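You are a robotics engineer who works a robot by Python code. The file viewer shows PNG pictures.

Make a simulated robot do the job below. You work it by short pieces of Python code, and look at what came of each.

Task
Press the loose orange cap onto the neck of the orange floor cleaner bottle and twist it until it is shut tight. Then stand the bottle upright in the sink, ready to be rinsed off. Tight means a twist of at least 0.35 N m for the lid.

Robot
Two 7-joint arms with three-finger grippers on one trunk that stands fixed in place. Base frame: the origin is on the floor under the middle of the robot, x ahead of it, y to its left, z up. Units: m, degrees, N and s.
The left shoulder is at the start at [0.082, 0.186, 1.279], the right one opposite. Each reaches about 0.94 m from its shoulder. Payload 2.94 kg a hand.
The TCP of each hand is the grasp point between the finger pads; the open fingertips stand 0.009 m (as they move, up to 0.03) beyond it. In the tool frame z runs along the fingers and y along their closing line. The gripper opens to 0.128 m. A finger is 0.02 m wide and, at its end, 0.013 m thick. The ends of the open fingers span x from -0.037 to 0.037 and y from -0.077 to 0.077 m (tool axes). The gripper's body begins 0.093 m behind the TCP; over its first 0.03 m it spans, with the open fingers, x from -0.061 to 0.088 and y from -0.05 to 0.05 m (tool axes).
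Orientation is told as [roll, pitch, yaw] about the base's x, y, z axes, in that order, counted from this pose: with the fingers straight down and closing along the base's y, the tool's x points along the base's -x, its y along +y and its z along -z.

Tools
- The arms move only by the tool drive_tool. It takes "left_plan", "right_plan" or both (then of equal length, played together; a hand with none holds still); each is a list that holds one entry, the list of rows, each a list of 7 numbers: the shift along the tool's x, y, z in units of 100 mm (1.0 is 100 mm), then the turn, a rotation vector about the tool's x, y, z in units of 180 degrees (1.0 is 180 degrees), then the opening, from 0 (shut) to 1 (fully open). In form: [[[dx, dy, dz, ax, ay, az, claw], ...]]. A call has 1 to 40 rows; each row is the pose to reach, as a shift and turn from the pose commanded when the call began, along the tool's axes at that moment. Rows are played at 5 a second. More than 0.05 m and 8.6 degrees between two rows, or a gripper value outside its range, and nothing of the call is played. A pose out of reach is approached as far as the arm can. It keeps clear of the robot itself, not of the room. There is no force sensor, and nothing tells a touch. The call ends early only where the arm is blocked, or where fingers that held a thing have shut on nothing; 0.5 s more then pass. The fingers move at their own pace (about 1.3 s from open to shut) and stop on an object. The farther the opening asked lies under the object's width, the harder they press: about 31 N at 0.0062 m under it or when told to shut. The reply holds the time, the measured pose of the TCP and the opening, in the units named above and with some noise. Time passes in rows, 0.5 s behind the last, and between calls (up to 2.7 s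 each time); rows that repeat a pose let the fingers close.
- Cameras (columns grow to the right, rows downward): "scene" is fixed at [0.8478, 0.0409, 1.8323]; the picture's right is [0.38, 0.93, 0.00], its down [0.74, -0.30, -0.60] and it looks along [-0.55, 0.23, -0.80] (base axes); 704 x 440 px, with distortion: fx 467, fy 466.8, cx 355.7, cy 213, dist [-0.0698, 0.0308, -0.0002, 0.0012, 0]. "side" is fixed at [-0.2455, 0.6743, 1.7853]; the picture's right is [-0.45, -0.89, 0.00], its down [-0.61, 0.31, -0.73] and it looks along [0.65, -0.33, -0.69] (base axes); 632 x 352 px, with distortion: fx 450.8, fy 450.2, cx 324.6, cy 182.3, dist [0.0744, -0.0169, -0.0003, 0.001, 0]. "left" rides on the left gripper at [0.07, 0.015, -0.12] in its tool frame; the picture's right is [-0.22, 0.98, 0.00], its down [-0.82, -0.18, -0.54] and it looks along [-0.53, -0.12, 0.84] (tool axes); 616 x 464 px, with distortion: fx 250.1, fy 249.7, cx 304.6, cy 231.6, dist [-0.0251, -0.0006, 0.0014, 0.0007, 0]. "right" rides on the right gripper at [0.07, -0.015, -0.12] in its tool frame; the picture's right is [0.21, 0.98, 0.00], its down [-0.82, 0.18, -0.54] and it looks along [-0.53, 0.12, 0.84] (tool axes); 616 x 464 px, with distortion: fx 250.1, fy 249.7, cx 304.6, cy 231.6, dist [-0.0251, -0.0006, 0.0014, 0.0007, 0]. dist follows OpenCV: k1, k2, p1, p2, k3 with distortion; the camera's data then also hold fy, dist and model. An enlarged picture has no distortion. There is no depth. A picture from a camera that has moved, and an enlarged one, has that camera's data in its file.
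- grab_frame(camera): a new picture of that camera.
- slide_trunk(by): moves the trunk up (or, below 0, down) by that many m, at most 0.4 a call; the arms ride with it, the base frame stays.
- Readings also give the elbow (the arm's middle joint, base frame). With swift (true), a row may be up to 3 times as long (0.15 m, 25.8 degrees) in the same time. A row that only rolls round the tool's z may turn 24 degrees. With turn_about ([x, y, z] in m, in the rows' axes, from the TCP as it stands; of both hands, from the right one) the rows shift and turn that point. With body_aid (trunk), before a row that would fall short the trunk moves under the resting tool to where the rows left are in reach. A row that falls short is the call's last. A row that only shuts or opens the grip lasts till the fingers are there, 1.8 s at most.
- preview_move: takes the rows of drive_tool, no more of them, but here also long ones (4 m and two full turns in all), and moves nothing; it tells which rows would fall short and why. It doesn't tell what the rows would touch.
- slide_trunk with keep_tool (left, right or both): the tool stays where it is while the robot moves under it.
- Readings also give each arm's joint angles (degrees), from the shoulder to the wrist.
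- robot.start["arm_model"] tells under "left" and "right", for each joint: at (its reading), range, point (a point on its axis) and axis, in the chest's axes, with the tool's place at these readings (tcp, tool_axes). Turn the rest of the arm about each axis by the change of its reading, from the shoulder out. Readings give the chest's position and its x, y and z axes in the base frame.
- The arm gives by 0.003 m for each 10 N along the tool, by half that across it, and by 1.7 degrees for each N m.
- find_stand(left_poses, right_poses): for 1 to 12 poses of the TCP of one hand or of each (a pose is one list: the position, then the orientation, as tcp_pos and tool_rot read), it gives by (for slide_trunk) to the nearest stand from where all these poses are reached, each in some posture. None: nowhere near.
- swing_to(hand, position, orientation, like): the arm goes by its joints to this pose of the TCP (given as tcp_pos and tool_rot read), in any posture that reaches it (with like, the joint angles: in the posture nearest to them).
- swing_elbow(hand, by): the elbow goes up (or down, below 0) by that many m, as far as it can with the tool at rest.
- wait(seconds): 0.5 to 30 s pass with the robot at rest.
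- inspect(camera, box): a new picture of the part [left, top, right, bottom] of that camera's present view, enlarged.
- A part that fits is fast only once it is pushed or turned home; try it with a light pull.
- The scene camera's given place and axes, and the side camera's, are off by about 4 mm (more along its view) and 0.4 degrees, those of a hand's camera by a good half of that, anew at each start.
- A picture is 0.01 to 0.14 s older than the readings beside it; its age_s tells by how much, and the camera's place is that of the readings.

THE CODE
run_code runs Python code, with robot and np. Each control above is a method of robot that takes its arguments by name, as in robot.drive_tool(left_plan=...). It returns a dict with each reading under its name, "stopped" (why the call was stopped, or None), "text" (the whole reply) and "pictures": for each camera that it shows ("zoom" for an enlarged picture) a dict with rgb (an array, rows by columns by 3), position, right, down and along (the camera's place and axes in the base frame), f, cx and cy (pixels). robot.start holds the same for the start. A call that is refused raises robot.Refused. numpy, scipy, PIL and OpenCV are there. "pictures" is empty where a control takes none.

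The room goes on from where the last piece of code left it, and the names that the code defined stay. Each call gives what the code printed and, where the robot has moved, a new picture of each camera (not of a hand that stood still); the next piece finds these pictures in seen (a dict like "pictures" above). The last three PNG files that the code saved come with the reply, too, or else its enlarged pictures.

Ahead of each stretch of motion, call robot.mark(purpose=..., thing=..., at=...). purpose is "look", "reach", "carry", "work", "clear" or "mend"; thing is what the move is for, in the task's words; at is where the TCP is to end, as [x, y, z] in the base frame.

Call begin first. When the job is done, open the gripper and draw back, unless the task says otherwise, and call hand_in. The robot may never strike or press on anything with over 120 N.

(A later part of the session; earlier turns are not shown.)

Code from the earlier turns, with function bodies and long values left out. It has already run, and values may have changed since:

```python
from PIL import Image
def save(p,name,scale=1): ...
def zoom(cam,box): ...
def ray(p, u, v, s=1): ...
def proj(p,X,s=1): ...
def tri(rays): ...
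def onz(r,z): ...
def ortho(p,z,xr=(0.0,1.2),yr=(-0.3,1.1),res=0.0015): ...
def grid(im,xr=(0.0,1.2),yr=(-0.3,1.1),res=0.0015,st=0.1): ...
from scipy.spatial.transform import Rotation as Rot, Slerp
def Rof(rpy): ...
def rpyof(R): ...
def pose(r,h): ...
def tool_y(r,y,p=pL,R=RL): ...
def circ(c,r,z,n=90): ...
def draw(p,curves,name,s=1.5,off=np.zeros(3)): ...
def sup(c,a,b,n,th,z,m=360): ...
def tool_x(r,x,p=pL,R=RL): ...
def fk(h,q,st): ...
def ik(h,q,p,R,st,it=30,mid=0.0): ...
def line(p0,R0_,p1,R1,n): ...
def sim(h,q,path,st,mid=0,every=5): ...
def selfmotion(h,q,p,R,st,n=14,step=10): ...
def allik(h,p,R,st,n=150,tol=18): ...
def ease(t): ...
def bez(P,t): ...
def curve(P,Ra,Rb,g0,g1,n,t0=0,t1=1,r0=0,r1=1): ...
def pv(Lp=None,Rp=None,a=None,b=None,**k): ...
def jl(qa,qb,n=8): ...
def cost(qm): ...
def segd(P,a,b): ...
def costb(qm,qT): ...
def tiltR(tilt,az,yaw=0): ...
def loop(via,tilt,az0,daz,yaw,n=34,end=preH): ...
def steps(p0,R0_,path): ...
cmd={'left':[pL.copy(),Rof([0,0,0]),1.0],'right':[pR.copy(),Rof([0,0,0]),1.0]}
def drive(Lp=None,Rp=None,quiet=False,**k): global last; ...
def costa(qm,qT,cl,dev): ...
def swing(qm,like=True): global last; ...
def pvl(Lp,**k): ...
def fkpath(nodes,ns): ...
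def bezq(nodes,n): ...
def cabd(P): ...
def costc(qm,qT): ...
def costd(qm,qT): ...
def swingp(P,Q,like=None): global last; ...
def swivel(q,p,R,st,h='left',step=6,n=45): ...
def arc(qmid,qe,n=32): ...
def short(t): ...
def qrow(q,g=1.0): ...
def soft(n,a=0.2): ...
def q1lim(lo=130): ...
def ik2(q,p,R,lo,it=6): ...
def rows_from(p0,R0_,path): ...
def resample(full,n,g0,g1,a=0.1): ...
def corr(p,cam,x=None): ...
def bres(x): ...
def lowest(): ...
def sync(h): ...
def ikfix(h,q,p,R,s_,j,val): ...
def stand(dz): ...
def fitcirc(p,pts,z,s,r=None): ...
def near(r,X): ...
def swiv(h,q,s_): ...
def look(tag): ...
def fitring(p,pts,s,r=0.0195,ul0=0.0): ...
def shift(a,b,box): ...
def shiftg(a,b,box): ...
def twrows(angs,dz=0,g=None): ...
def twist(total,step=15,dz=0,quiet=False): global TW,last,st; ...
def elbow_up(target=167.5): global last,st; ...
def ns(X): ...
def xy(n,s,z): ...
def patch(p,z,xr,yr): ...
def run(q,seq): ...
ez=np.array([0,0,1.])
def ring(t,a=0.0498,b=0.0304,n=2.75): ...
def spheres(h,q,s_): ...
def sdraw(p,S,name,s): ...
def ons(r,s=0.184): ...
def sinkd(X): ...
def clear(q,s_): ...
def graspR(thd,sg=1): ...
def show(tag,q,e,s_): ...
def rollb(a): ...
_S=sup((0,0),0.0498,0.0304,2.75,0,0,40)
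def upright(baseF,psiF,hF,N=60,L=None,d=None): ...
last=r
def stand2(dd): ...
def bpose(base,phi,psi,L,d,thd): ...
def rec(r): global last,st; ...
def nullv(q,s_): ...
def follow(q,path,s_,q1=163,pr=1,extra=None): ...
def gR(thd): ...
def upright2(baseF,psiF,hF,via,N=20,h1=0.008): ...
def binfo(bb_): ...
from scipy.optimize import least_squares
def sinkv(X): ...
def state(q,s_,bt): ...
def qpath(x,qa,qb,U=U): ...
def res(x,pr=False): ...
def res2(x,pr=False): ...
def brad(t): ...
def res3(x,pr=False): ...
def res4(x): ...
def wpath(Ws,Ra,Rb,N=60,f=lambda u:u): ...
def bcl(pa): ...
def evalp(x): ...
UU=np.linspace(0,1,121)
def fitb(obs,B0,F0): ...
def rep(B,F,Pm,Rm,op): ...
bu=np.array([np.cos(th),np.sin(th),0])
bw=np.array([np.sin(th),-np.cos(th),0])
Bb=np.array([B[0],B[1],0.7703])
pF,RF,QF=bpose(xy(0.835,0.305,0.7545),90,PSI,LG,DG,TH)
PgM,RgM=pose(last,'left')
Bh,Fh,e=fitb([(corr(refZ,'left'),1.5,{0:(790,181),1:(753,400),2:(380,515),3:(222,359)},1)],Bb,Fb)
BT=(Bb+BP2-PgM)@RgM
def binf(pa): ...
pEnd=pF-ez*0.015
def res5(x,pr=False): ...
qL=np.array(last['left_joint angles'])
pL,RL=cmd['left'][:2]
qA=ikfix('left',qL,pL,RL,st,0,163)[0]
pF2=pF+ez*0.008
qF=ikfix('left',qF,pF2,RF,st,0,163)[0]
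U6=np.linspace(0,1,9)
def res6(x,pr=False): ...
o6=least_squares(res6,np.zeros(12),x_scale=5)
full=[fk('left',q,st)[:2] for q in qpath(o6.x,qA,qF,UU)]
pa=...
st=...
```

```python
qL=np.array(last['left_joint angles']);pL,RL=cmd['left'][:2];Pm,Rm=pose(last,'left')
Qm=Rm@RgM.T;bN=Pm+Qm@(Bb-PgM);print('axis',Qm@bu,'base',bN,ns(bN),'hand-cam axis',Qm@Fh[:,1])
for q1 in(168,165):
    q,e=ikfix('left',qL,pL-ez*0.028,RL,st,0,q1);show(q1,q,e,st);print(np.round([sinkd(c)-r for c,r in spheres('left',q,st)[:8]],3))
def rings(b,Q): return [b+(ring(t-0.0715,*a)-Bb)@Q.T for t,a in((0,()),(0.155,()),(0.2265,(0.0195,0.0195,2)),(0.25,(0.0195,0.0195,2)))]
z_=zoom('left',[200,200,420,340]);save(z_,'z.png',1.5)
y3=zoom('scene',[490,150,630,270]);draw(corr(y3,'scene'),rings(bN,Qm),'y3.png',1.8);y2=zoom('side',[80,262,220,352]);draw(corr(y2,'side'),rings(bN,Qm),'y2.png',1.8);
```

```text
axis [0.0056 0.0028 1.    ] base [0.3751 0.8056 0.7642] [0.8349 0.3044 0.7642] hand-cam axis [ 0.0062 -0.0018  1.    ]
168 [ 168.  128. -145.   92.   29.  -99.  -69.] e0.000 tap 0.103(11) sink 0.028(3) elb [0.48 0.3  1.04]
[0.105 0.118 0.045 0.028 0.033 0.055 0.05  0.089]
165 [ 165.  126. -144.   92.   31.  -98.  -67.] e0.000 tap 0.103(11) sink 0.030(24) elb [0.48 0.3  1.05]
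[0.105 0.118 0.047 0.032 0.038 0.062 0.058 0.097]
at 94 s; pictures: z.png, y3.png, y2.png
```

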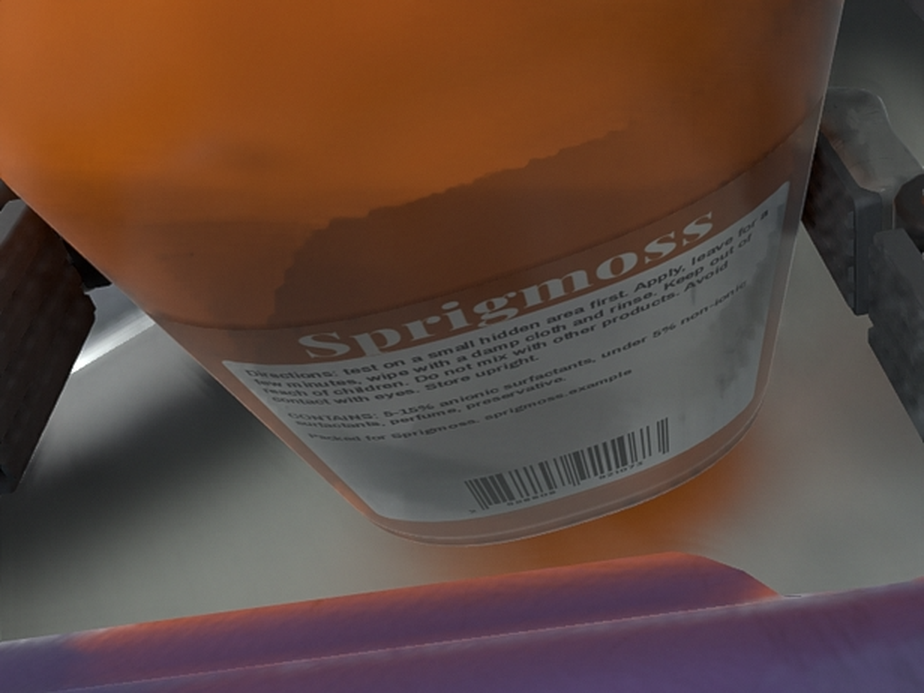

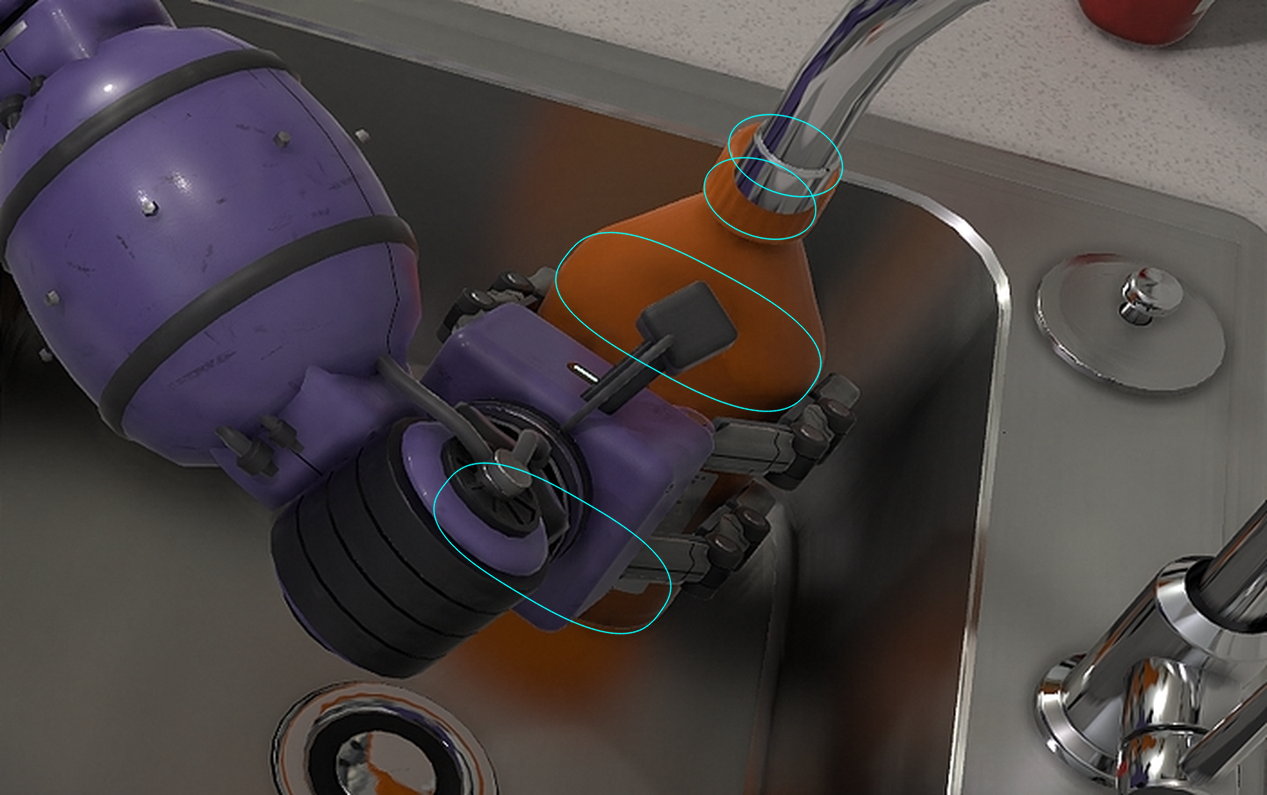

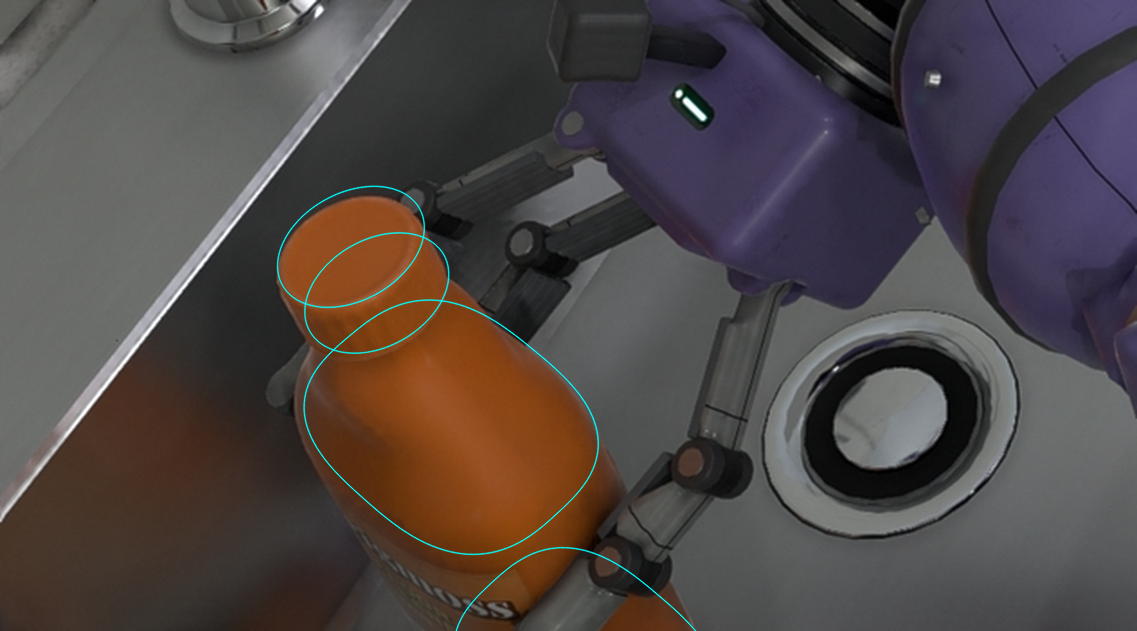

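```python
pS=np.array([pL[0]-0.002,pL[1]+0.002,0.854]);RS=Rot.from_rotvec(np.radians([0.1,-0.2,-1.5])).as_matrix()@RL
S_=Slerp([0,1],Rot.from_matrix([RL,RS]))
pa=[(np.r_[pL[:2]+(pS-pL)[:2]*min(1,u/0.75),pL[2]+(pS[2]-pL[2])*u],S_(min(1,u/0.75)).as_matrix(),0.0) for u in(0.35,0.7,0.88,1.0)]
follow(qL,pa,st,166);print(pvl(pa))
robot.mark(purpose='mend',thing='orange floor cleaner bottle',at=np.round(pS+ez*0.004,3).tolist())
r=drive(pa);st=last
if r['stopped']: sync('left')
Pm,Rm=pose(last,'left');Qm=Rm@RgM.T;bN=Pm+Qm@(Bb-PgM);print('axis',Qm@bu,'base',bN,ns(bN))
z_=zoom('left',[200,200,420,340]);save(z_,'z.png',1.5);y3=zoom('scene',[520,190,590,250]);save(y3,'y3.png',1.5)
```

```text
0 d-0.2 S-0.2  [ 166.  129. -140.   93.   28. -100.  -72.] e0.000 tap 0.086(11) sink 0.032(24) elb [0.48 0.3  1.04]
 1 d-0.1 S-0.3  [ 166.  129. -142.   94.   28.  -99.  -71.] e0.000 tap 0.095(11) sink 0.027(3) elb [0.48 0.31 1.04]
 2 d0.2 S-0.1  [ 166.  129. -142.   94.   28.  -98.  -70.] e0.000 tap 0.100(11) sink 0.025(3) elb [0.48 0.3  1.04]
 3 d0.2 S0.0  [ 166.  129. -143.   93.   28.  -98.  -70.] e0.000 tap 0.103(11) sink 0.024(3) elb [0.48 0.3  1.04]
every row is in reach
clock: 95.3
left_tcp_pos: [0.3749, 0.8015, 0.8622]
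left_tool_rot: [-0.6, 64.9, -71.4]
left_opening: 0.0971
left_joint angles: [165.9, 128.5, -142.9, 93.2, 28.2, -98.3, -70.5]
left_elbow: [0.1235, 0.5547, 1.0479]
right_tcp_pos: [0.6351, -0.1508, 0.8949]
right_tool_rot: [0.3, -65.2, 16.9]
right_opening: 0.1085
right_joint angles: [63.4, 80.5, -23.8, 139.0, -152.6, 61.2, -115.8]
right_elbow: [0.2845, -0.5185, 0.9495]
left joints allow a turn about the tool's z of: [10.0, -240.0]
trunk travel left (down, up): [-0.233, 0.314]
chest position: [0.0873, -0.0008, 1.0336]
chest axes: [[0.7898, 0.0005, -0.6134], [0.0, 1.0, 0.0008], [0.6134, -0.0006, 0.7898]]
left err mm [ 0.2 -1.5  8.2] deg [ 0.2   0.57 -0.16] open 0.0971
right err mm [ 0.9 -2.8 -0.9] deg [ 0.07 -0.08 -0.11] open 0.1085
axis [ 0.0049 -0.0068  1.    ] base [0.3725 0.8074 0.7429] [0.8343 0.3076 0.7429]
at 95 s; pictures: scene, left, side, z.png, y3.png
```

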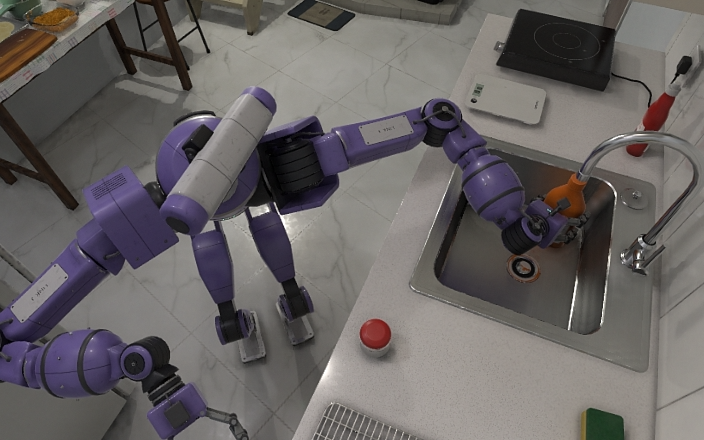

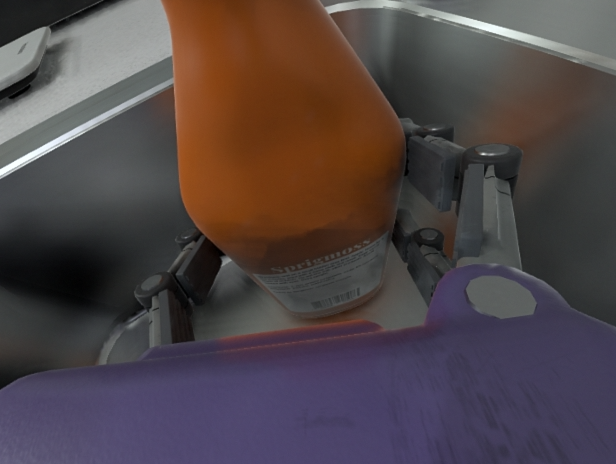

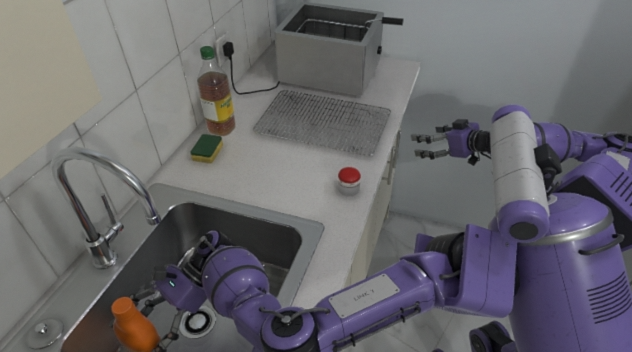

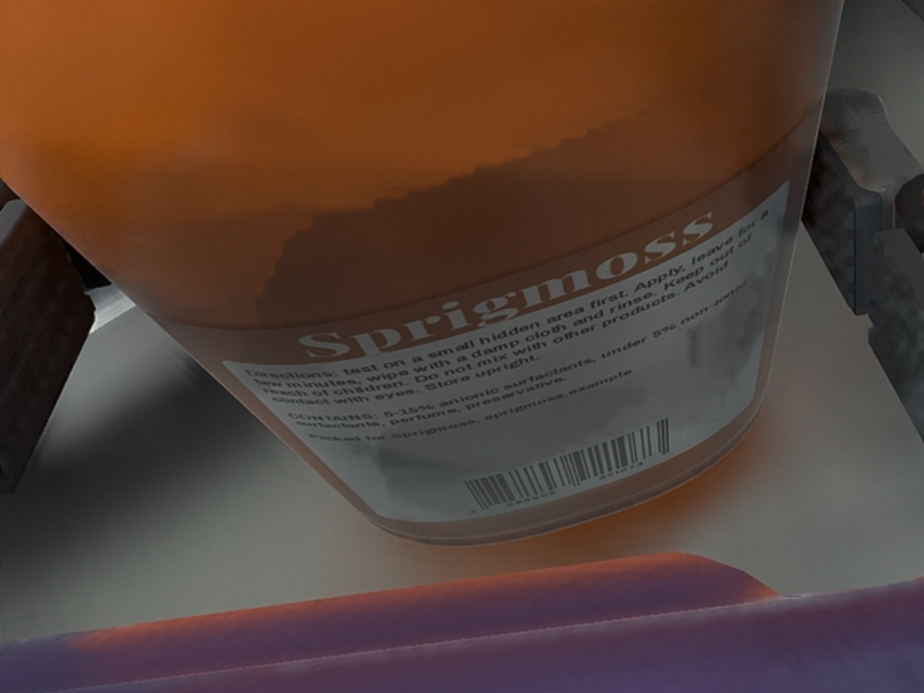

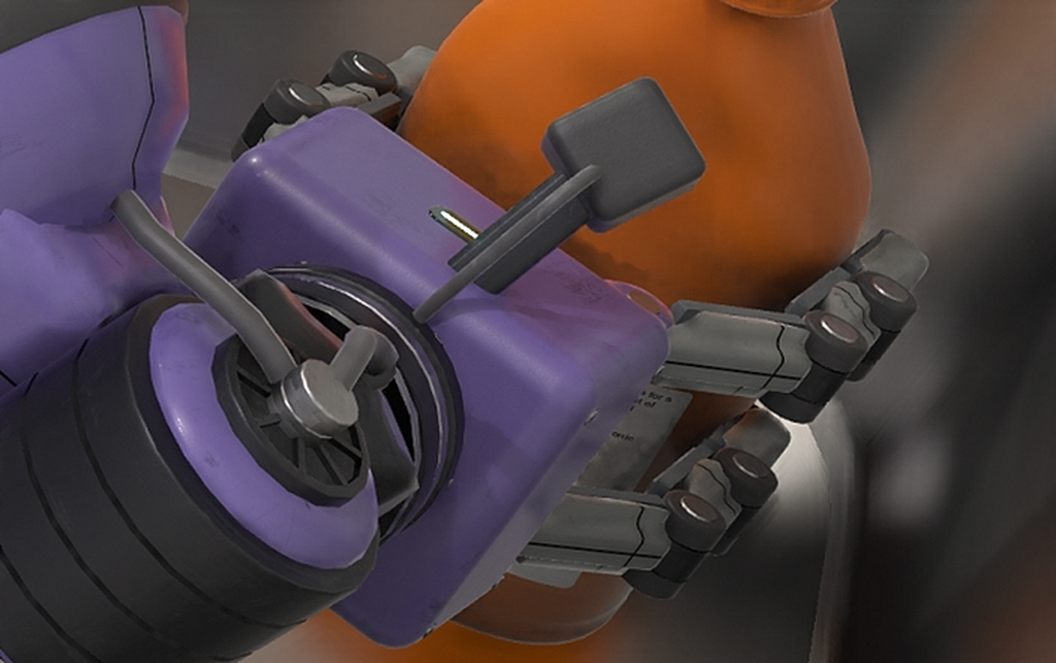

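```python
pL,RL=cmd['left'][:2]
robot.mark(purpose='clear',thing='orange floor cleaner bottle',at=np.round(pL+ez*0.004,3).tolist())
r=drive([(pL+ez*0.004,RL,0.0),(pL+ez*0.004,RL,1.0)]);st=last
if r['stopped']: sync('left')
z_=zoom('left',[130,60,490,340]);save(z_,'z.png',1.8);y3=zoom('scene',[490,150,630,270]);save(y3,'y3.png',1.6);y2=zoom('side',[80,262,220,352]);save(y2,'y2.png',1.6)
```

```text
clock: 97.2
left_tcp_pos: [0.3748, 0.8028, 0.8597]
left_tool_rot: [-0.4, 64.7, -71.3]
left_opening: 0.1281
left_joint angles: [163.5, 127.7, -141.9, 93.2, 29.6, -97.4, -69.2]
left_elbow: [0.1248, 0.5506, 1.0515]
right_tcp_pos: [0.6357, -0.1501, 0.8958]
right_tool_rot: [0.2, -65.2, 17.0]
right_opening: 0.1085
right_joint angles: [63.5, 80.6, -23.7, 139.0, -152.5, 61.3, -115.8]
right_elbow: [0.2845, -0.5185, 0.9495]
left joints allow a turn about the tool's z of: [10.0, -240.0]
trunk travel left (down, up): [-0.233, 0.314]
chest position: [0.0879, -0.0001, 1.0334]
chest axes: [[0.789, 0.0, -0.6143], [0.0, 1.0, -0.0001], [0.6143, 0.0001, 0.789]]
left err mm [ 0.1 -0.2  1.7] deg [ 0.04  0.43 -0.24] open 0.1281
right err mm [ 1.5 -2.1  0. ] deg [ 0.03 -0.1  -0.1 ] open 0.1085
at 97 s; pictures: scene, left, side, z.png, y3.png, y2.png
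```

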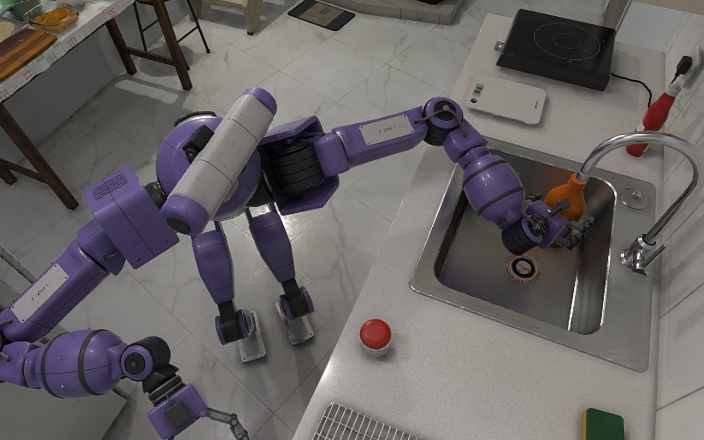

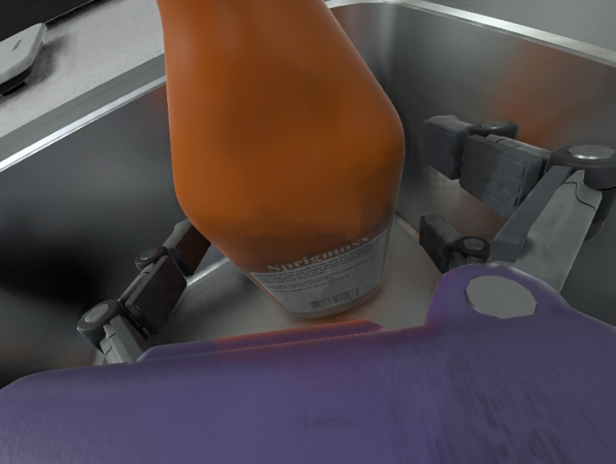

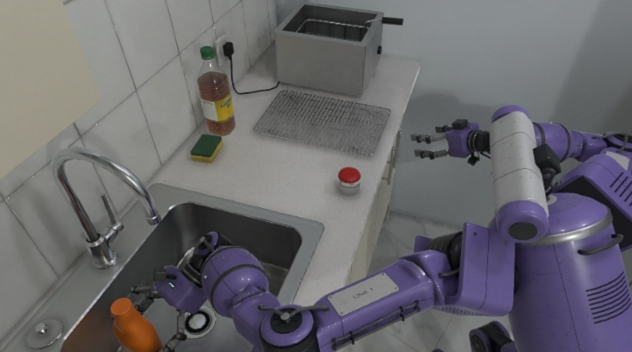

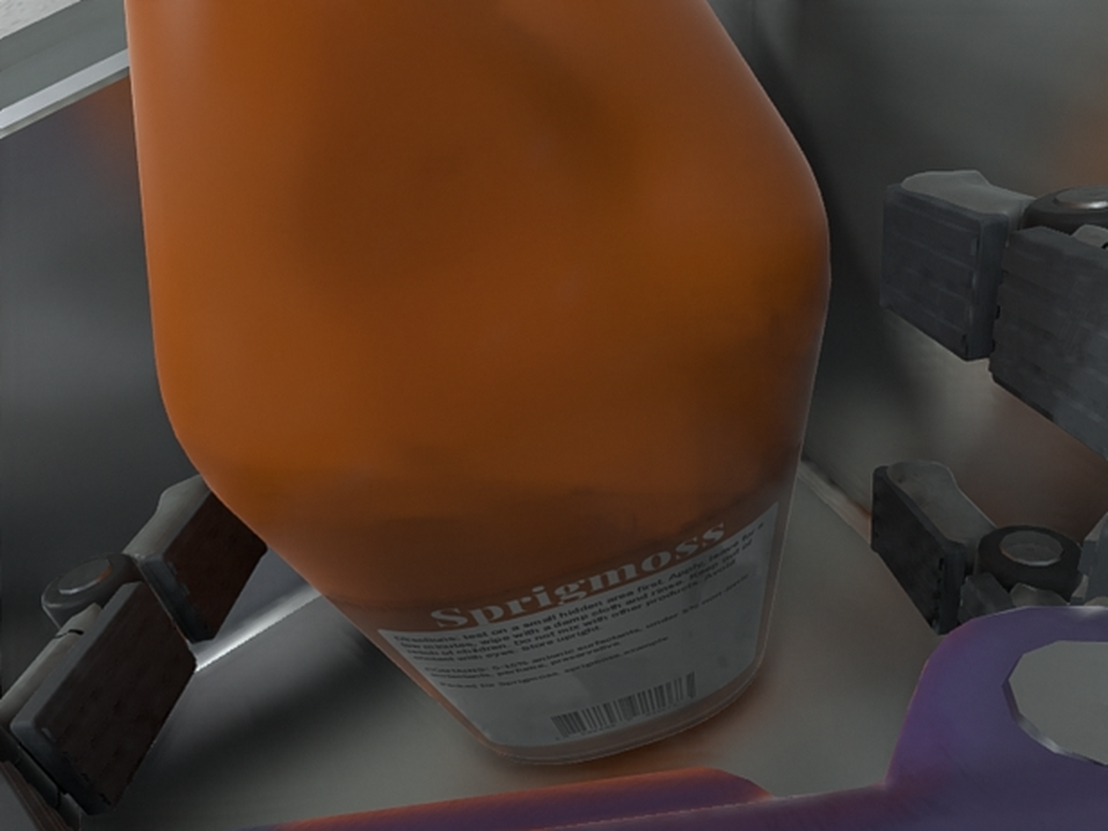

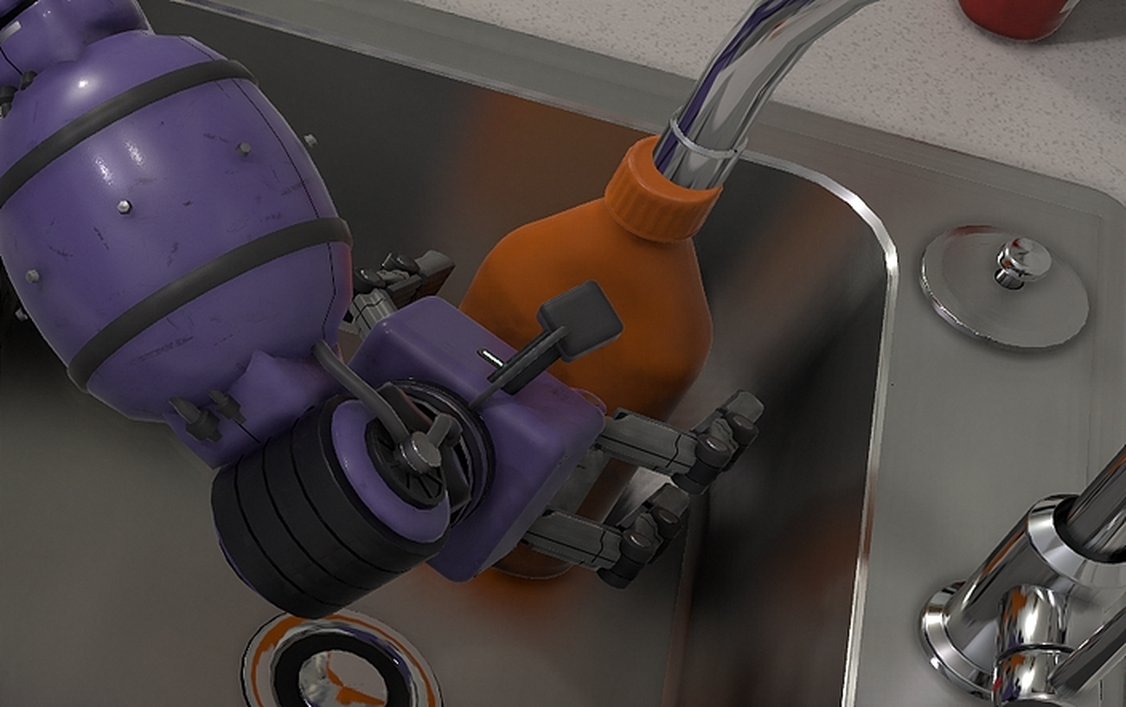

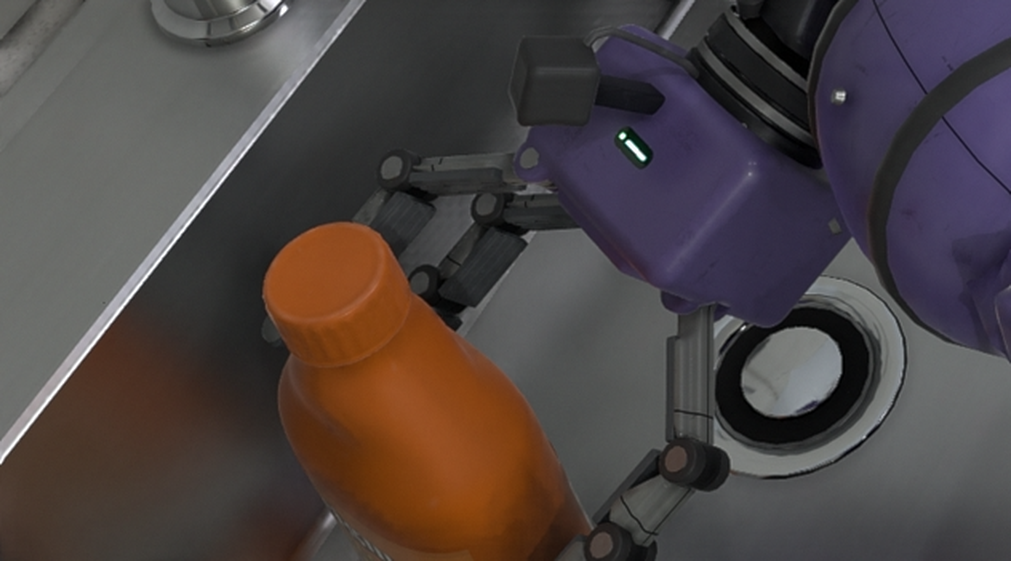

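```python
qL=np.array(last['left_joint angles']);pL,RL=cmd['left'][:2]
bS=np.r_[bN[:2],0.741];BS=np.vstack([bS+(bu*t+brad(t)[0]*_S[:,:1]*bw+brad(t)[1]*_S[:,1:2]*ez)@Qm.T for t in np.linspace(0,0.25,26)])
for dT,yw in (((0.70,0.15,1.0),-8),((0.69,0.16,1.02),-14)):
    pE=xy(*dT);RE=Rot.from_rotvec(ez*np.radians(yw)).as_matrix()@RL;S_=Slerp([0,1],Rot.from_matrix([RL,RE]))
    full=[(bez([pL,pL-RL[:,2]*0.07,pL-RL[:,2]*0.12+ez*0.01,pE],u),S_(np.clip((u-0.3)/0.7,0,1)).as_matrix()) for u in np.linspace(0,1,60)]
    pa=[(p,R,1.0) for p,R,g in resample(full,8,1,1,0.15)];print(steps(pL,RL,pa));follow(qL,pa,st,164,1,bcl(pa));print(pvl(pa))
```

```text
(np.float64(0.03688020728783667), np.float64(1.842099591844859))
 0 d0.2 S0.2 b0.009 [ 164.  128. -141.   95.   30. -100.  -69.] e0.000 tap 0.090(11) sink 0.032(3) elb [0.48 0.3  1.05]
 1 d0.7 S0.9 b0.023 [ 164.  127. -139.  100.   31. -105.  -68.] e0.000 tap 0.072(11) sink 0.039(3) elb [0.48 0.3  1.05]
 2 d0.3 S1.2 b0.050 [ 164.  127. -136.  106.   31. -110.  -69.] e0.000 tap 0.062(11) sink 0.046(3) elb [0.48 0.3  1.06]
 3 d0.5 S1.7 b0.080 [ 164.  128. -132.  111.   31. -115.  -70.] e0.000 tap 0.065(11) sink 0.054(3) elb [0.48 0.3  1.06]
 4 d0.8 S2.5 b0.108 [ 164.  128. -128.  117.   32. -120.  -71.] e0.000 tap 0.079(11) sink 0.065(6) elb [0.48 0.3  1.06]
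 5 d1.3 S3.8 b0.131 [ 164.  127. -124.  122.   33. -125.  -72.] e0.000 tap 0.103(11) sink 0.068(16) elb [0.48 0.3  1.06]
 6 d1.7 S5.5 b0.157 [ 164.  126. -120.  126.   36. -130.  -72.] e0.000 tap 0.094(24) sink 0.062(12) elb [0.48 0.3  1.07]
 7 d0.9 S6.4 b0.169 [ 164.  126. -119.  128.   37. -132.  -72.] e0.000 tap 0.094(24) sink 0.063(12) elb [0.49 0.29 1.07]
left hand would fall short: (row 5: the arm would meet the robot's body; short by 0.036 m and 2.0 degrees; another posture of the arm reaches the last pose; with body_aid the robot looks for a place from which the rows are in reac
(np.float64(0.03890856163780871), np.float64(3.2138813245245674))
 0 d0.2 S0.2 b0.009 [ 164.  128. -141.   96.   30. -100.  -69.] e0.000 tap 0.090(11) sink 0.032(3) elb [0.48 0.3  1.05]
 1 d0.7 S0.9 b0.024 [ 164.  127. -139.  100.   31. -106.  -68.] e0.000 tap 0.070(11) sink 0.040(3) elb [0.48 0.3  1.05]
 2 d-0.3 S0.6 b0.055 [ 164.  129. -134.  107.   29. -111.  -71.] e0.000 tap 0.061(11) sink 0.044(3) elb [0.48 0.3  1.05]
 3 d-0.2 S0.5 b0.085 [ 164.  130. -130.  114.   28. -115.  -74.] e0.000 tap 0.065(11) sink 0.053(3) elb [0.47 0.31 1.05]
 4 d0.3 S0.8 b0.111 [ 164.  131. -125.  121.   29. -120.  -77.] e0.000 tap 0.082(11) sink 0.053(6) elb [0.47 0.31 1.04]
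 5 d0.9 S1.7 b0.135 [ 164.  132. -120.  126.   30. -124.  -80.] e0.000 tap 0.091(24) sink 0.054(6) elb [0.46 0.31 1.05]
 6 d1.5 S3.2 b0.163 [ 164.  132. -115.  131.   32. -129.  -82.] e0.000 tap 0.083(24) sink 0.058(6) elb [0.46 0.31 1.05]
 7 d0.8 S4.0 b0.175 [ 164.  131. -112.  133.   34. -131.  -82.] e0.000 tap 0.084(24) sink 0.061(6) elb [0.47 0.31 1.05]
left hand would fall short: (row 5: the arm would meet the robot's body; short by 0.037 m and 3.0 degrees; another posture of the arm reaches the last pose; with body_aid the robot looks for a place from which the rows are in reac
at 97 s; pictures: scene, side
```

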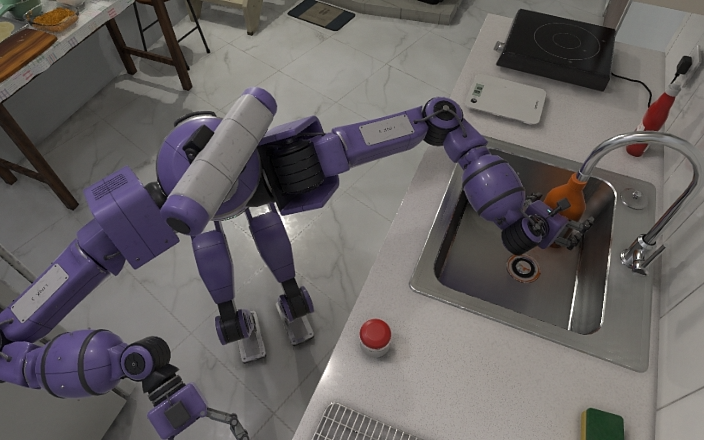

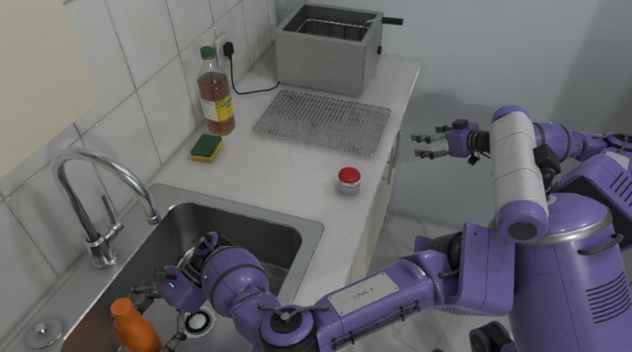

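```python
qA=ikfix('left',qL,pL,RL,st,0,164)[0];qB=ikfix('left',qA,pL-RL[:,2]*0.035,RL,st,0,164)[0];qC=ikfix('left',qA,pL-RL[:,2]*0.06,RL,st,0,164)[0]
for qE in ([164,130,-112,126,42,-100,-80],[164,132,-112,130,50,-100,-80],[164,134,-106,130,46,-98,-80]):
    qE=np.array(qE,float)
    full=[fk('left',bez([qA,qB,qC,qC+(qE-qC)*0.45,qE],u),st)[:2] for u in np.linspace(0,1,80)]
    pa=[(p,R,1.0) for p,R,g in resample(full,10,1,1,0.15)];print(steps(pL,RL,pa));follow(qL,pa,st,164,1,[b+str(np.round(ns(w[0]),2)) for b,w in zip(bcl(pa),pa)]);print(pvl(pa))
```

```text
(np.float64(0.03324918294866613), np.float64(5.689403945538457))
 0 d0.2 S0.2 b0.009[0.83 0.29 0.86] [ 164.  128. -141.   95.   30.  -99.  -69.] e0.000 tap 0.093(11) sink 0.031(3) elb [0.48 0.3  1.05]
 1 d0.7 S1.0 b0.016[0.82 0.27 0.87] [ 164.  127. -139.   99.   31. -102.  -69.] e0.000 tap 0.077(11) sink 0.038(3) elb [0.48 0.3  1.05]
 2 d1.2 S2.1 b0.031[0.82 0.24 0.89] [ 164.  127. -136.  103.   32. -104.  -69.] e0.000 tap 0.064(11) sink 0.046(3) elb [0.48 0.3  1.05]
 3 d1.3 S3.5 b0.050[0.81 0.21 0.9 ] [ 164.  127. -132.  107.   34. -104.  -71.] e0.000 tap 0.057(11) sink 0.056(3) elb [0.48 0.3  1.06]
 4 d1.5 S4.9 b0.071[0.81 0.18 0.92] [ 164.  128. -129.  110.   35. -103.  -72.] e0.000 tap 0.057(11) sink 0.065(6) elb [0.48 0.3  1.06]
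 5 d1.5 S6.5 b0.094[0.8  0.15 0.93] [ 164.  128. -125.  114.   37. -103.  -74.] e0.000 tap 0.064(11) sink 0.065(6) elb [0.48 0.3  1.06]
 6 d1.6 S8.1 b0.118[0.8  0.12 0.95] [ 164.  129. -121.  118.   39. -102.  -76.] e0.000 tap 0.078(11) sink 0.065(6) elb [0.47 0.3  1.06]
 7 d1.6 S9.7 b0.142[0.79 0.1  0.97] [ 164.  129. -117.  121.   40. -101.  -78.] e0.000 tap 0.097(11) sink 0.066(6) elb [0.47 0.31 1.06]
 8 d1.5 S11.2 b0.162[0.78 0.08 0.99] [ 164.  130. -113.  125.   41. -100.  -79.] e0.000 tap 0.116(11) sink 0.066(6) elb [0.47 0.31 1.06]
 9 d0.6 S11.8 b0.169[0.77 0.07 1.  ] [ 164.  130. -112.  126.   42. -100.  -80.] e0.000 tap 0.121(15) sink 0.066(6) elb [0.47 0.31 1.06]
every row is in reach
(np.float64(0.03424957333558667), np.float64(6.23944096929081))
 0 d0.2 S0.2 b0.009[0.83 0.29 0.86] [ 164.  128. -141.   95.   30.  -99.  -69.] e0.000 tap 0.093(11) sink 0.031(3) elb [0.48 0.3  1.05]
 1 d0.8 S1.1 b0.018[0.82 0.27 0.87] [ 164.  127. -139.   99.   31. -102.  -69.] e0.000 tap 0.077(11) sink 0.038(3) elb [0.48 0.3  1.05]
 2 d1.3 S2.4 b0.036[0.81 0.23 0.88] [ 164.  128. -136.  103.   33. -104.  -69.] e0.000 tap 0.068(11) sink 0.045(3) elb [0.48 0.3  1.05]
 3 d1.5 S3.9 b0.059[0.81 0.2  0.89] [ 164.  128. -132.  108.   36. -104.  -71.] e0.000 tap 0.064(11) sink 0.054(3) elb [0.48 0.3  1.05]
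 4 d1.6 S5.6 b0.083[0.8  0.17 0.9 ] [ 164.  129. -128.  112.   39. -103.  -72.] e0.000 tap 0.068(11) sink 0.062(6) elb [0.48 0.3  1.05]
 5 d1.7 S7.3 b0.108[0.79 0.14 0.91] [ 164.  129. -125.  116.   41. -103.  -74.] e0.000 tap 0.077(11) sink 0.061(6) elb [0.47 0.31 1.05]
 6 d1.7 S9.0 b0.133[0.78 0.11 0.93] [ 164.  130. -121.  120.   44. -102.  -76.] e0.000 tap 0.091(11) sink 0.058(12) elb [0.47 0.31 1.05]
 7 d1.8 S10.8 b0.160[0.76 0.08 0.94] [ 164.  131. -117.  125.   47. -101.  -78.] e0.000 tap 0.110(11) sink 0.053(25) elb [0.47 0.31 1.05]
 8 d1.7 S12.5 b0.184[0.75 0.06 0.96] [ 164.  132. -113.  129.   49. -100.  -79.] e0.000 tap 0.131(11) sink 0.043(25) elb [0.46 0.31 1.05]
 9 d0.6 S13.1 b0.192[0.74 0.05 0.97] [ 164.  132. -112.  130.   50. -100.  -80.] e0.000 tap 0.139(11) sink 0.043(25) elb [0.46 0.32 1.05]
every row is in reach
(np.float64(0.03574562818163731), np.float64(6.451976936727395))
 0 d0.2 S0.2 b0.009[0.83 0.29 0.86] [ 164.  128. -141.   95.   30.  -99.  -69.] e0.000 tap 0.092(11) sink 0.032(3) elb [0.48 0.3  1.05]
 1 d0.9 S1.1 b0.018[0.82 0.26 0.88] [ 164.  127. -139.   99.   31. -102.  -69.] e0.000 tap 0.075(11) sink 0.038(3) elb [0.48 0.3  1.05]
 2 d1.4 S2.6 b0.035[0.81 0.23 0.89] [ 164.  128. -135.  104.   33. -103.  -69.] e0.000 tap 0.062(11) sink 0.048(3) elb [0.48 0.3  1.05]
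 3 d1.7 S4.3 b0.057[0.81 0.2  0.9 ] [ 164.  129. -130.  108.   35. -103.  -71.] e0.000 tap 0.055(11) sink 0.059(3) elb [0.48 0.3  1.05]
 4 d1.8 S6.1 b0.080[0.8  0.17 0.92] [ 164.  129. -126.  112.   37. -103.  -72.] e0.000 tap 0.055(11) sink 0.060(6) elb [0.47 0.31 1.05]
 5 d1.9 S8.0 b0.105[0.8  0.14 0.94] [ 164.  131. -121.  117.   39. -102.  -74.] e0.000 tap 0.063(11) sink 0.059(6) elb [0.47 0.31 1.05]
 6 d1.9 S9.9 b0.131[0.79 0.11 0.96] [ 164.  132. -116.  121.   41. -101.  -76.] e0.000 tap 0.079(11) sink 0.057(6) elb [0.46 0.31 1.05]
 7 d2.0 S11.8 b0.156[0.77 0.09 0.99] [ 164.  133. -112.  125.   43.  -99.  -78.] e0.000 tap 0.100(11) sink 0.056(6) elb [0.46 0.32 1.05]
 8 d1.8 S13.6 b0.175[0.76 0.07 1.01] [ 164.  134. -108.  129.   45.  -98.  -79.] e0.000 tap 0.119(11) sink 0.055(6) elb [0.46 0.32 1.05]
 9 d0.7 S14.3 b0.182[0.75 0.06 1.02] [ 164.  134. -106.  130.   46.  -98.  -80.] e0.000 tap 0.127(11) sink 0.054(6) elb [0.45 0.32 1.04]
every row is in reach
at 97 s; pictures: scene, side
```

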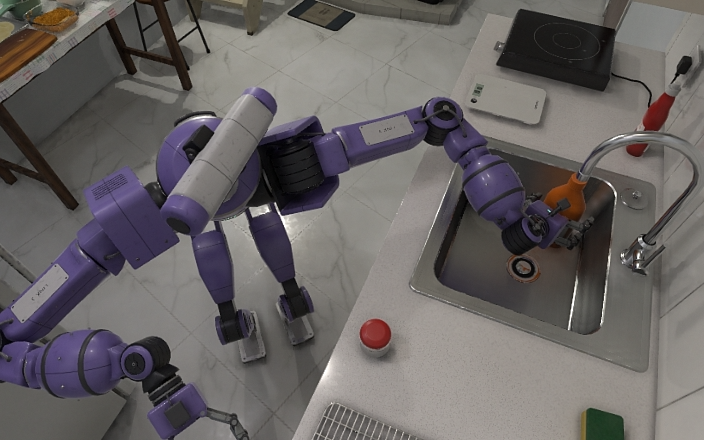

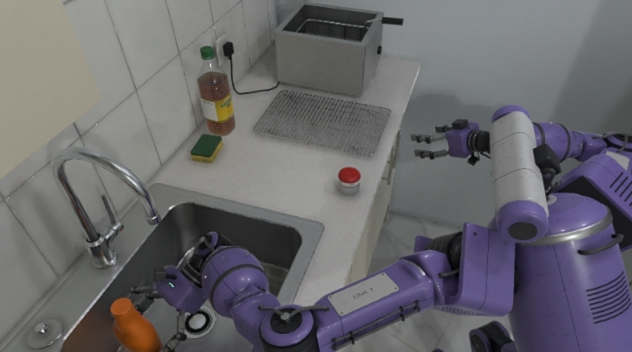

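```python
qE=np.array([164,130,-112,126,42,-100,-80.])
full=[fk('left',bez([qA,qB,qC,qC+(qE-qC)*0.45,qE],u),st)[:2] for u in np.linspace(0,1,80)]
PADS=np.array([[x,y,z] for x,y in((0.037,0.064),(0.017,0.064),(-0.017,0.064),(-0.037,0.064),(0.01,-0.064),(-0.01,-0.064)) for z in(0.009,-0.006,-0.021)])
gap=[np.linalg.norm((p+PADS@R.T)[:,None]-BS[None],axis=2).min() for p,R in full];print(np.round(gap[:30:3],3))
pa=[(p,R,1.0) for p,R,g in resample(full,10,1,1,0.15)]
assert min(gap)>0.011
robot.mark(purpose='clear',thing='orange floor cleaner bottle',at=np.round(pa[-1][0],3).tolist())
r=drive(pa);st=last
if r['stopped']: sync('left')
```

```text
[0.014 0.015 0.014 0.014 0.013 0.014 0.015 0.016 0.016 0.019]
clock: 99.6
left_tcp_pos: [0.4998, 0.5965, 0.9974]
left_tool_rot: [23.4, 52.0, -86.2]
left_opening: 0.1281
left_joint angles: [164.0, 129.7, -112.5, 125.6, 42.1, -99.8, -80.2]
left_elbow: [0.1149, 0.5502, 1.0591]
right_tcp_pos: [0.6356, -0.15, 0.8958]
right_tool_rot: [0.2, -65.2, 17.0]
right_opening: 0.1085
right_joint angles: [63.4, 80.5, -23.8, 139.0, -152.7, 61.2, -115.8]
right_elbow: [0.2845, -0.5185, 0.9495]
left joints allow a turn about the tool's z of: [10.0, -250.0]
trunk travel left (down, up): [-0.233, 0.314]
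chest position: [0.0869, 0.0005, 1.0345]
chest axes: [[0.7896, 0.0, -0.6136], [0.0, 1.0, 0.0], [0.6136, 0.0, 0.7896]]
left err mm [ 1.2  0.2 -1.3] deg [ 0.03  0.61 -0.18] open 0.1281
right err mm [ 1.4 -2.   0. ] deg [ 0.03 -0.1  -0.1 ] open 0.1085
at 100 s; pictures: scene, left, side
```

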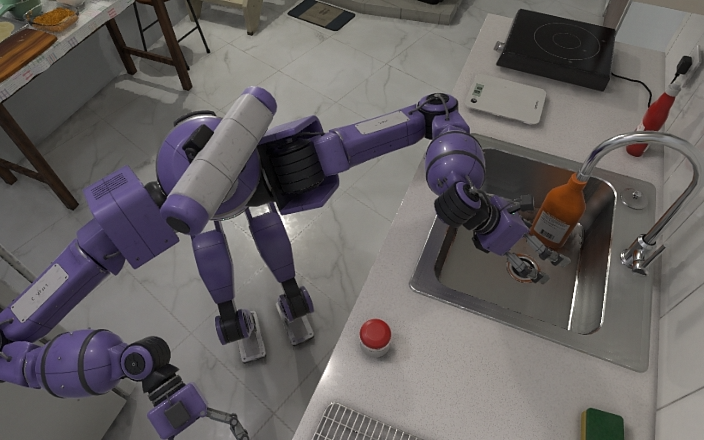

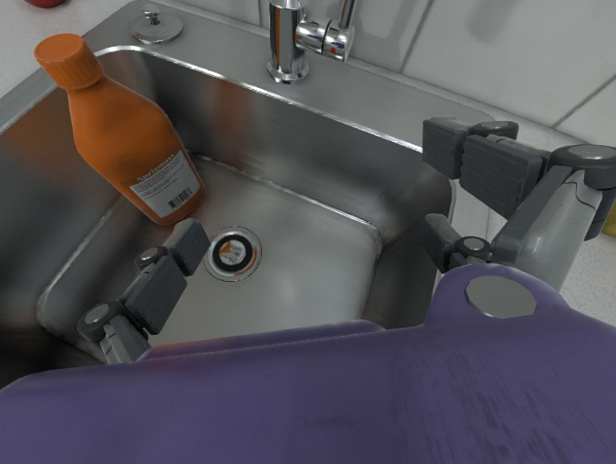

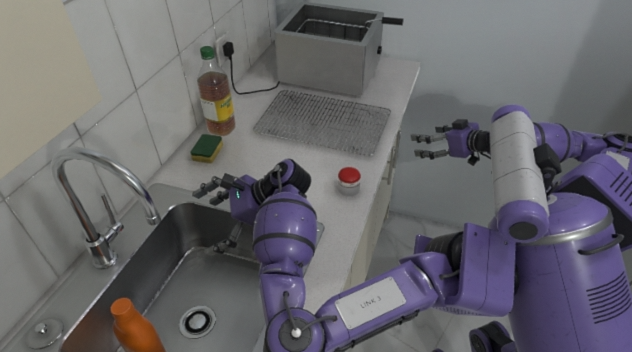

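```python
a=zoom('left',[10,20,230,240]);b=zoom('scene',[555,160,605,200]);c=zoom('side',[100,290,160,335])
Qv=Rot.from_rotvec(np.cross(Qm@bu,ez)).as_matrix()@Qm
A_=draw(corr(a,'left'),rings(bS,Qv),None,1.6)
H=A_.shape[0];rs=lambda im,h:np.array(Image.fromarray(im).resize((int(im.shape[1]*h/im.shape[0]),h),Image.LANCZOS))
save(A_,'f1.png');d=zoom('left',[20,22,130,115]);save(np.hstack([rs(d['rgb'],460),rs(b['rgb'],460),rs(c['rgb'],460)]),'f2.png')
s0=robot.start['pictures'];n1=robot.grab_frame(camera='scene')['pictures']['scene']['rgb'];n2=robot.grab_frame(camera='side')['pictures']['side']['rgb']
save(np.vstack([np.hstack([s0['scene']['rgb'],rs(s0['side']['rgb'],440)]),np.hstack([n1,rs(n2,440)])]),'f3.png')
```

```text
at 100 s; pictures: f1.png, f3.png
```

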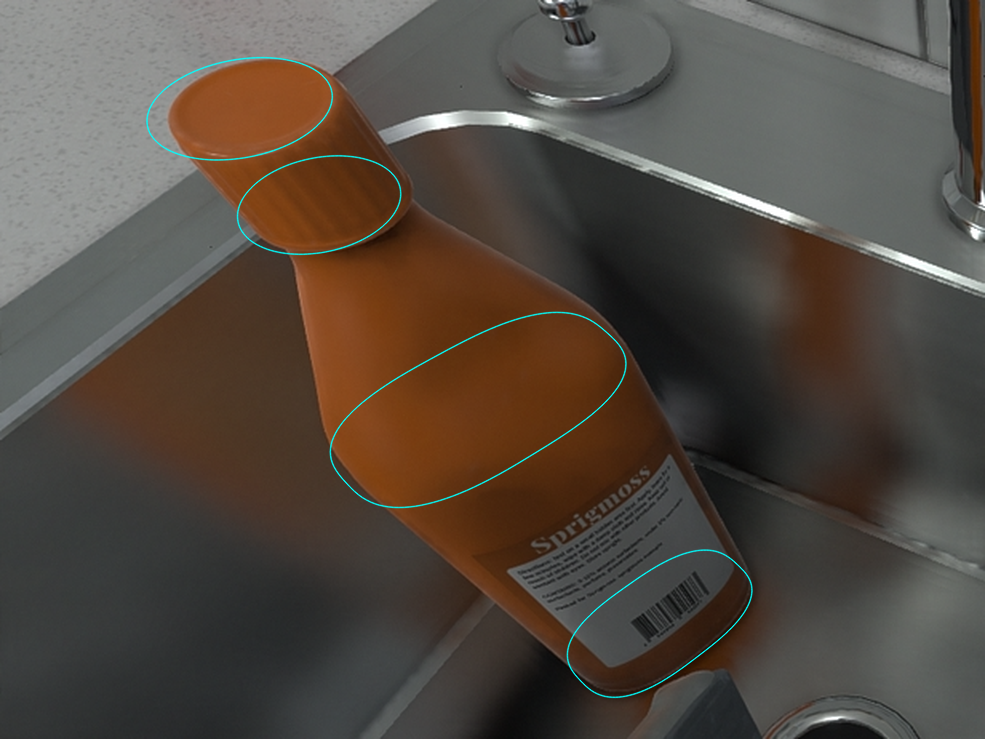

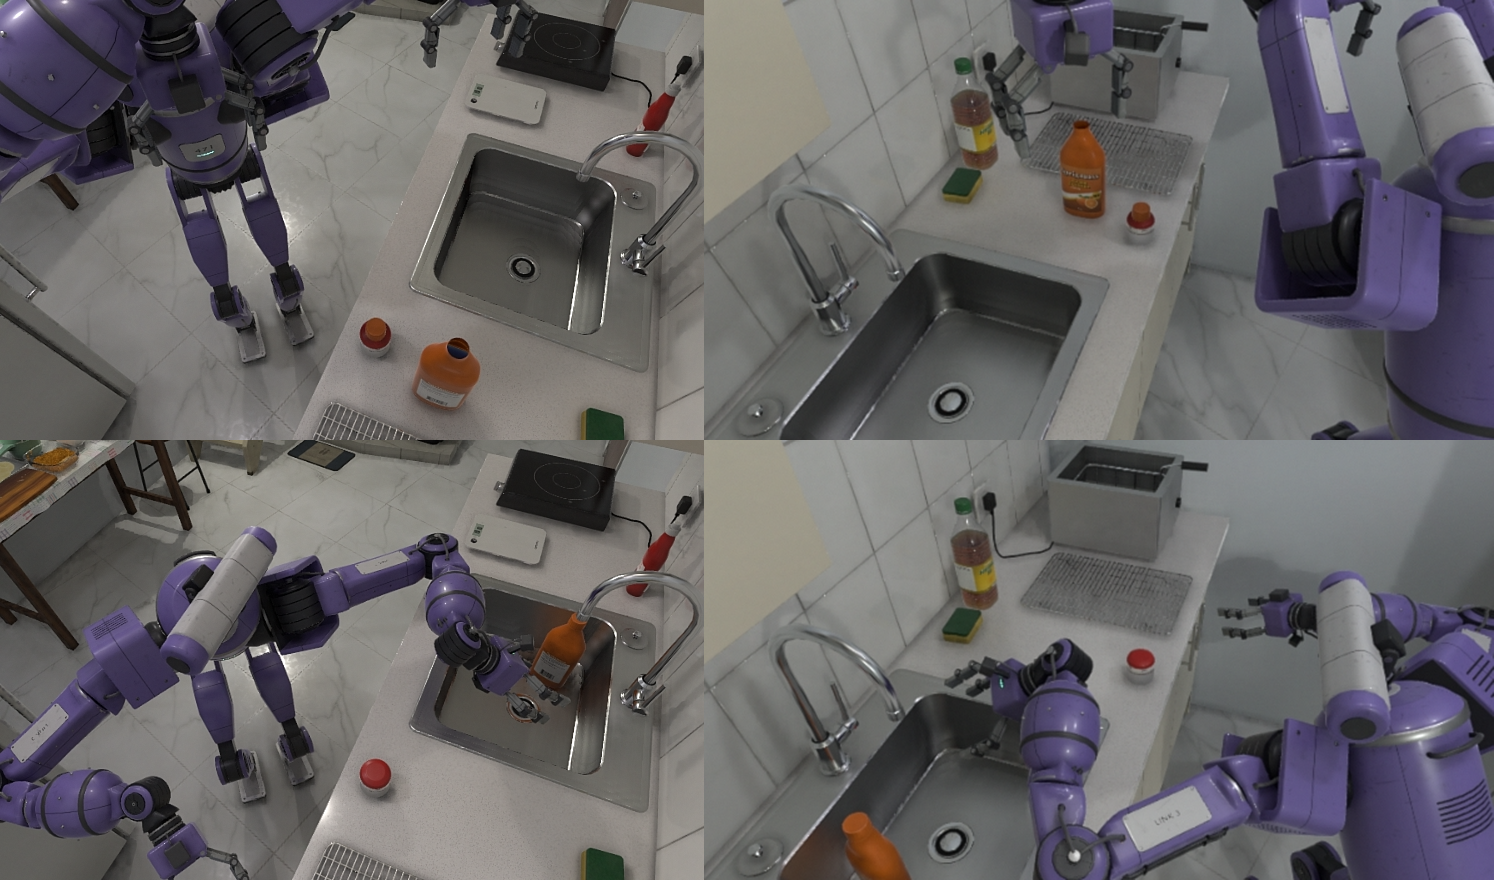

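Request:
hand_in()

```text
Handed in.
```

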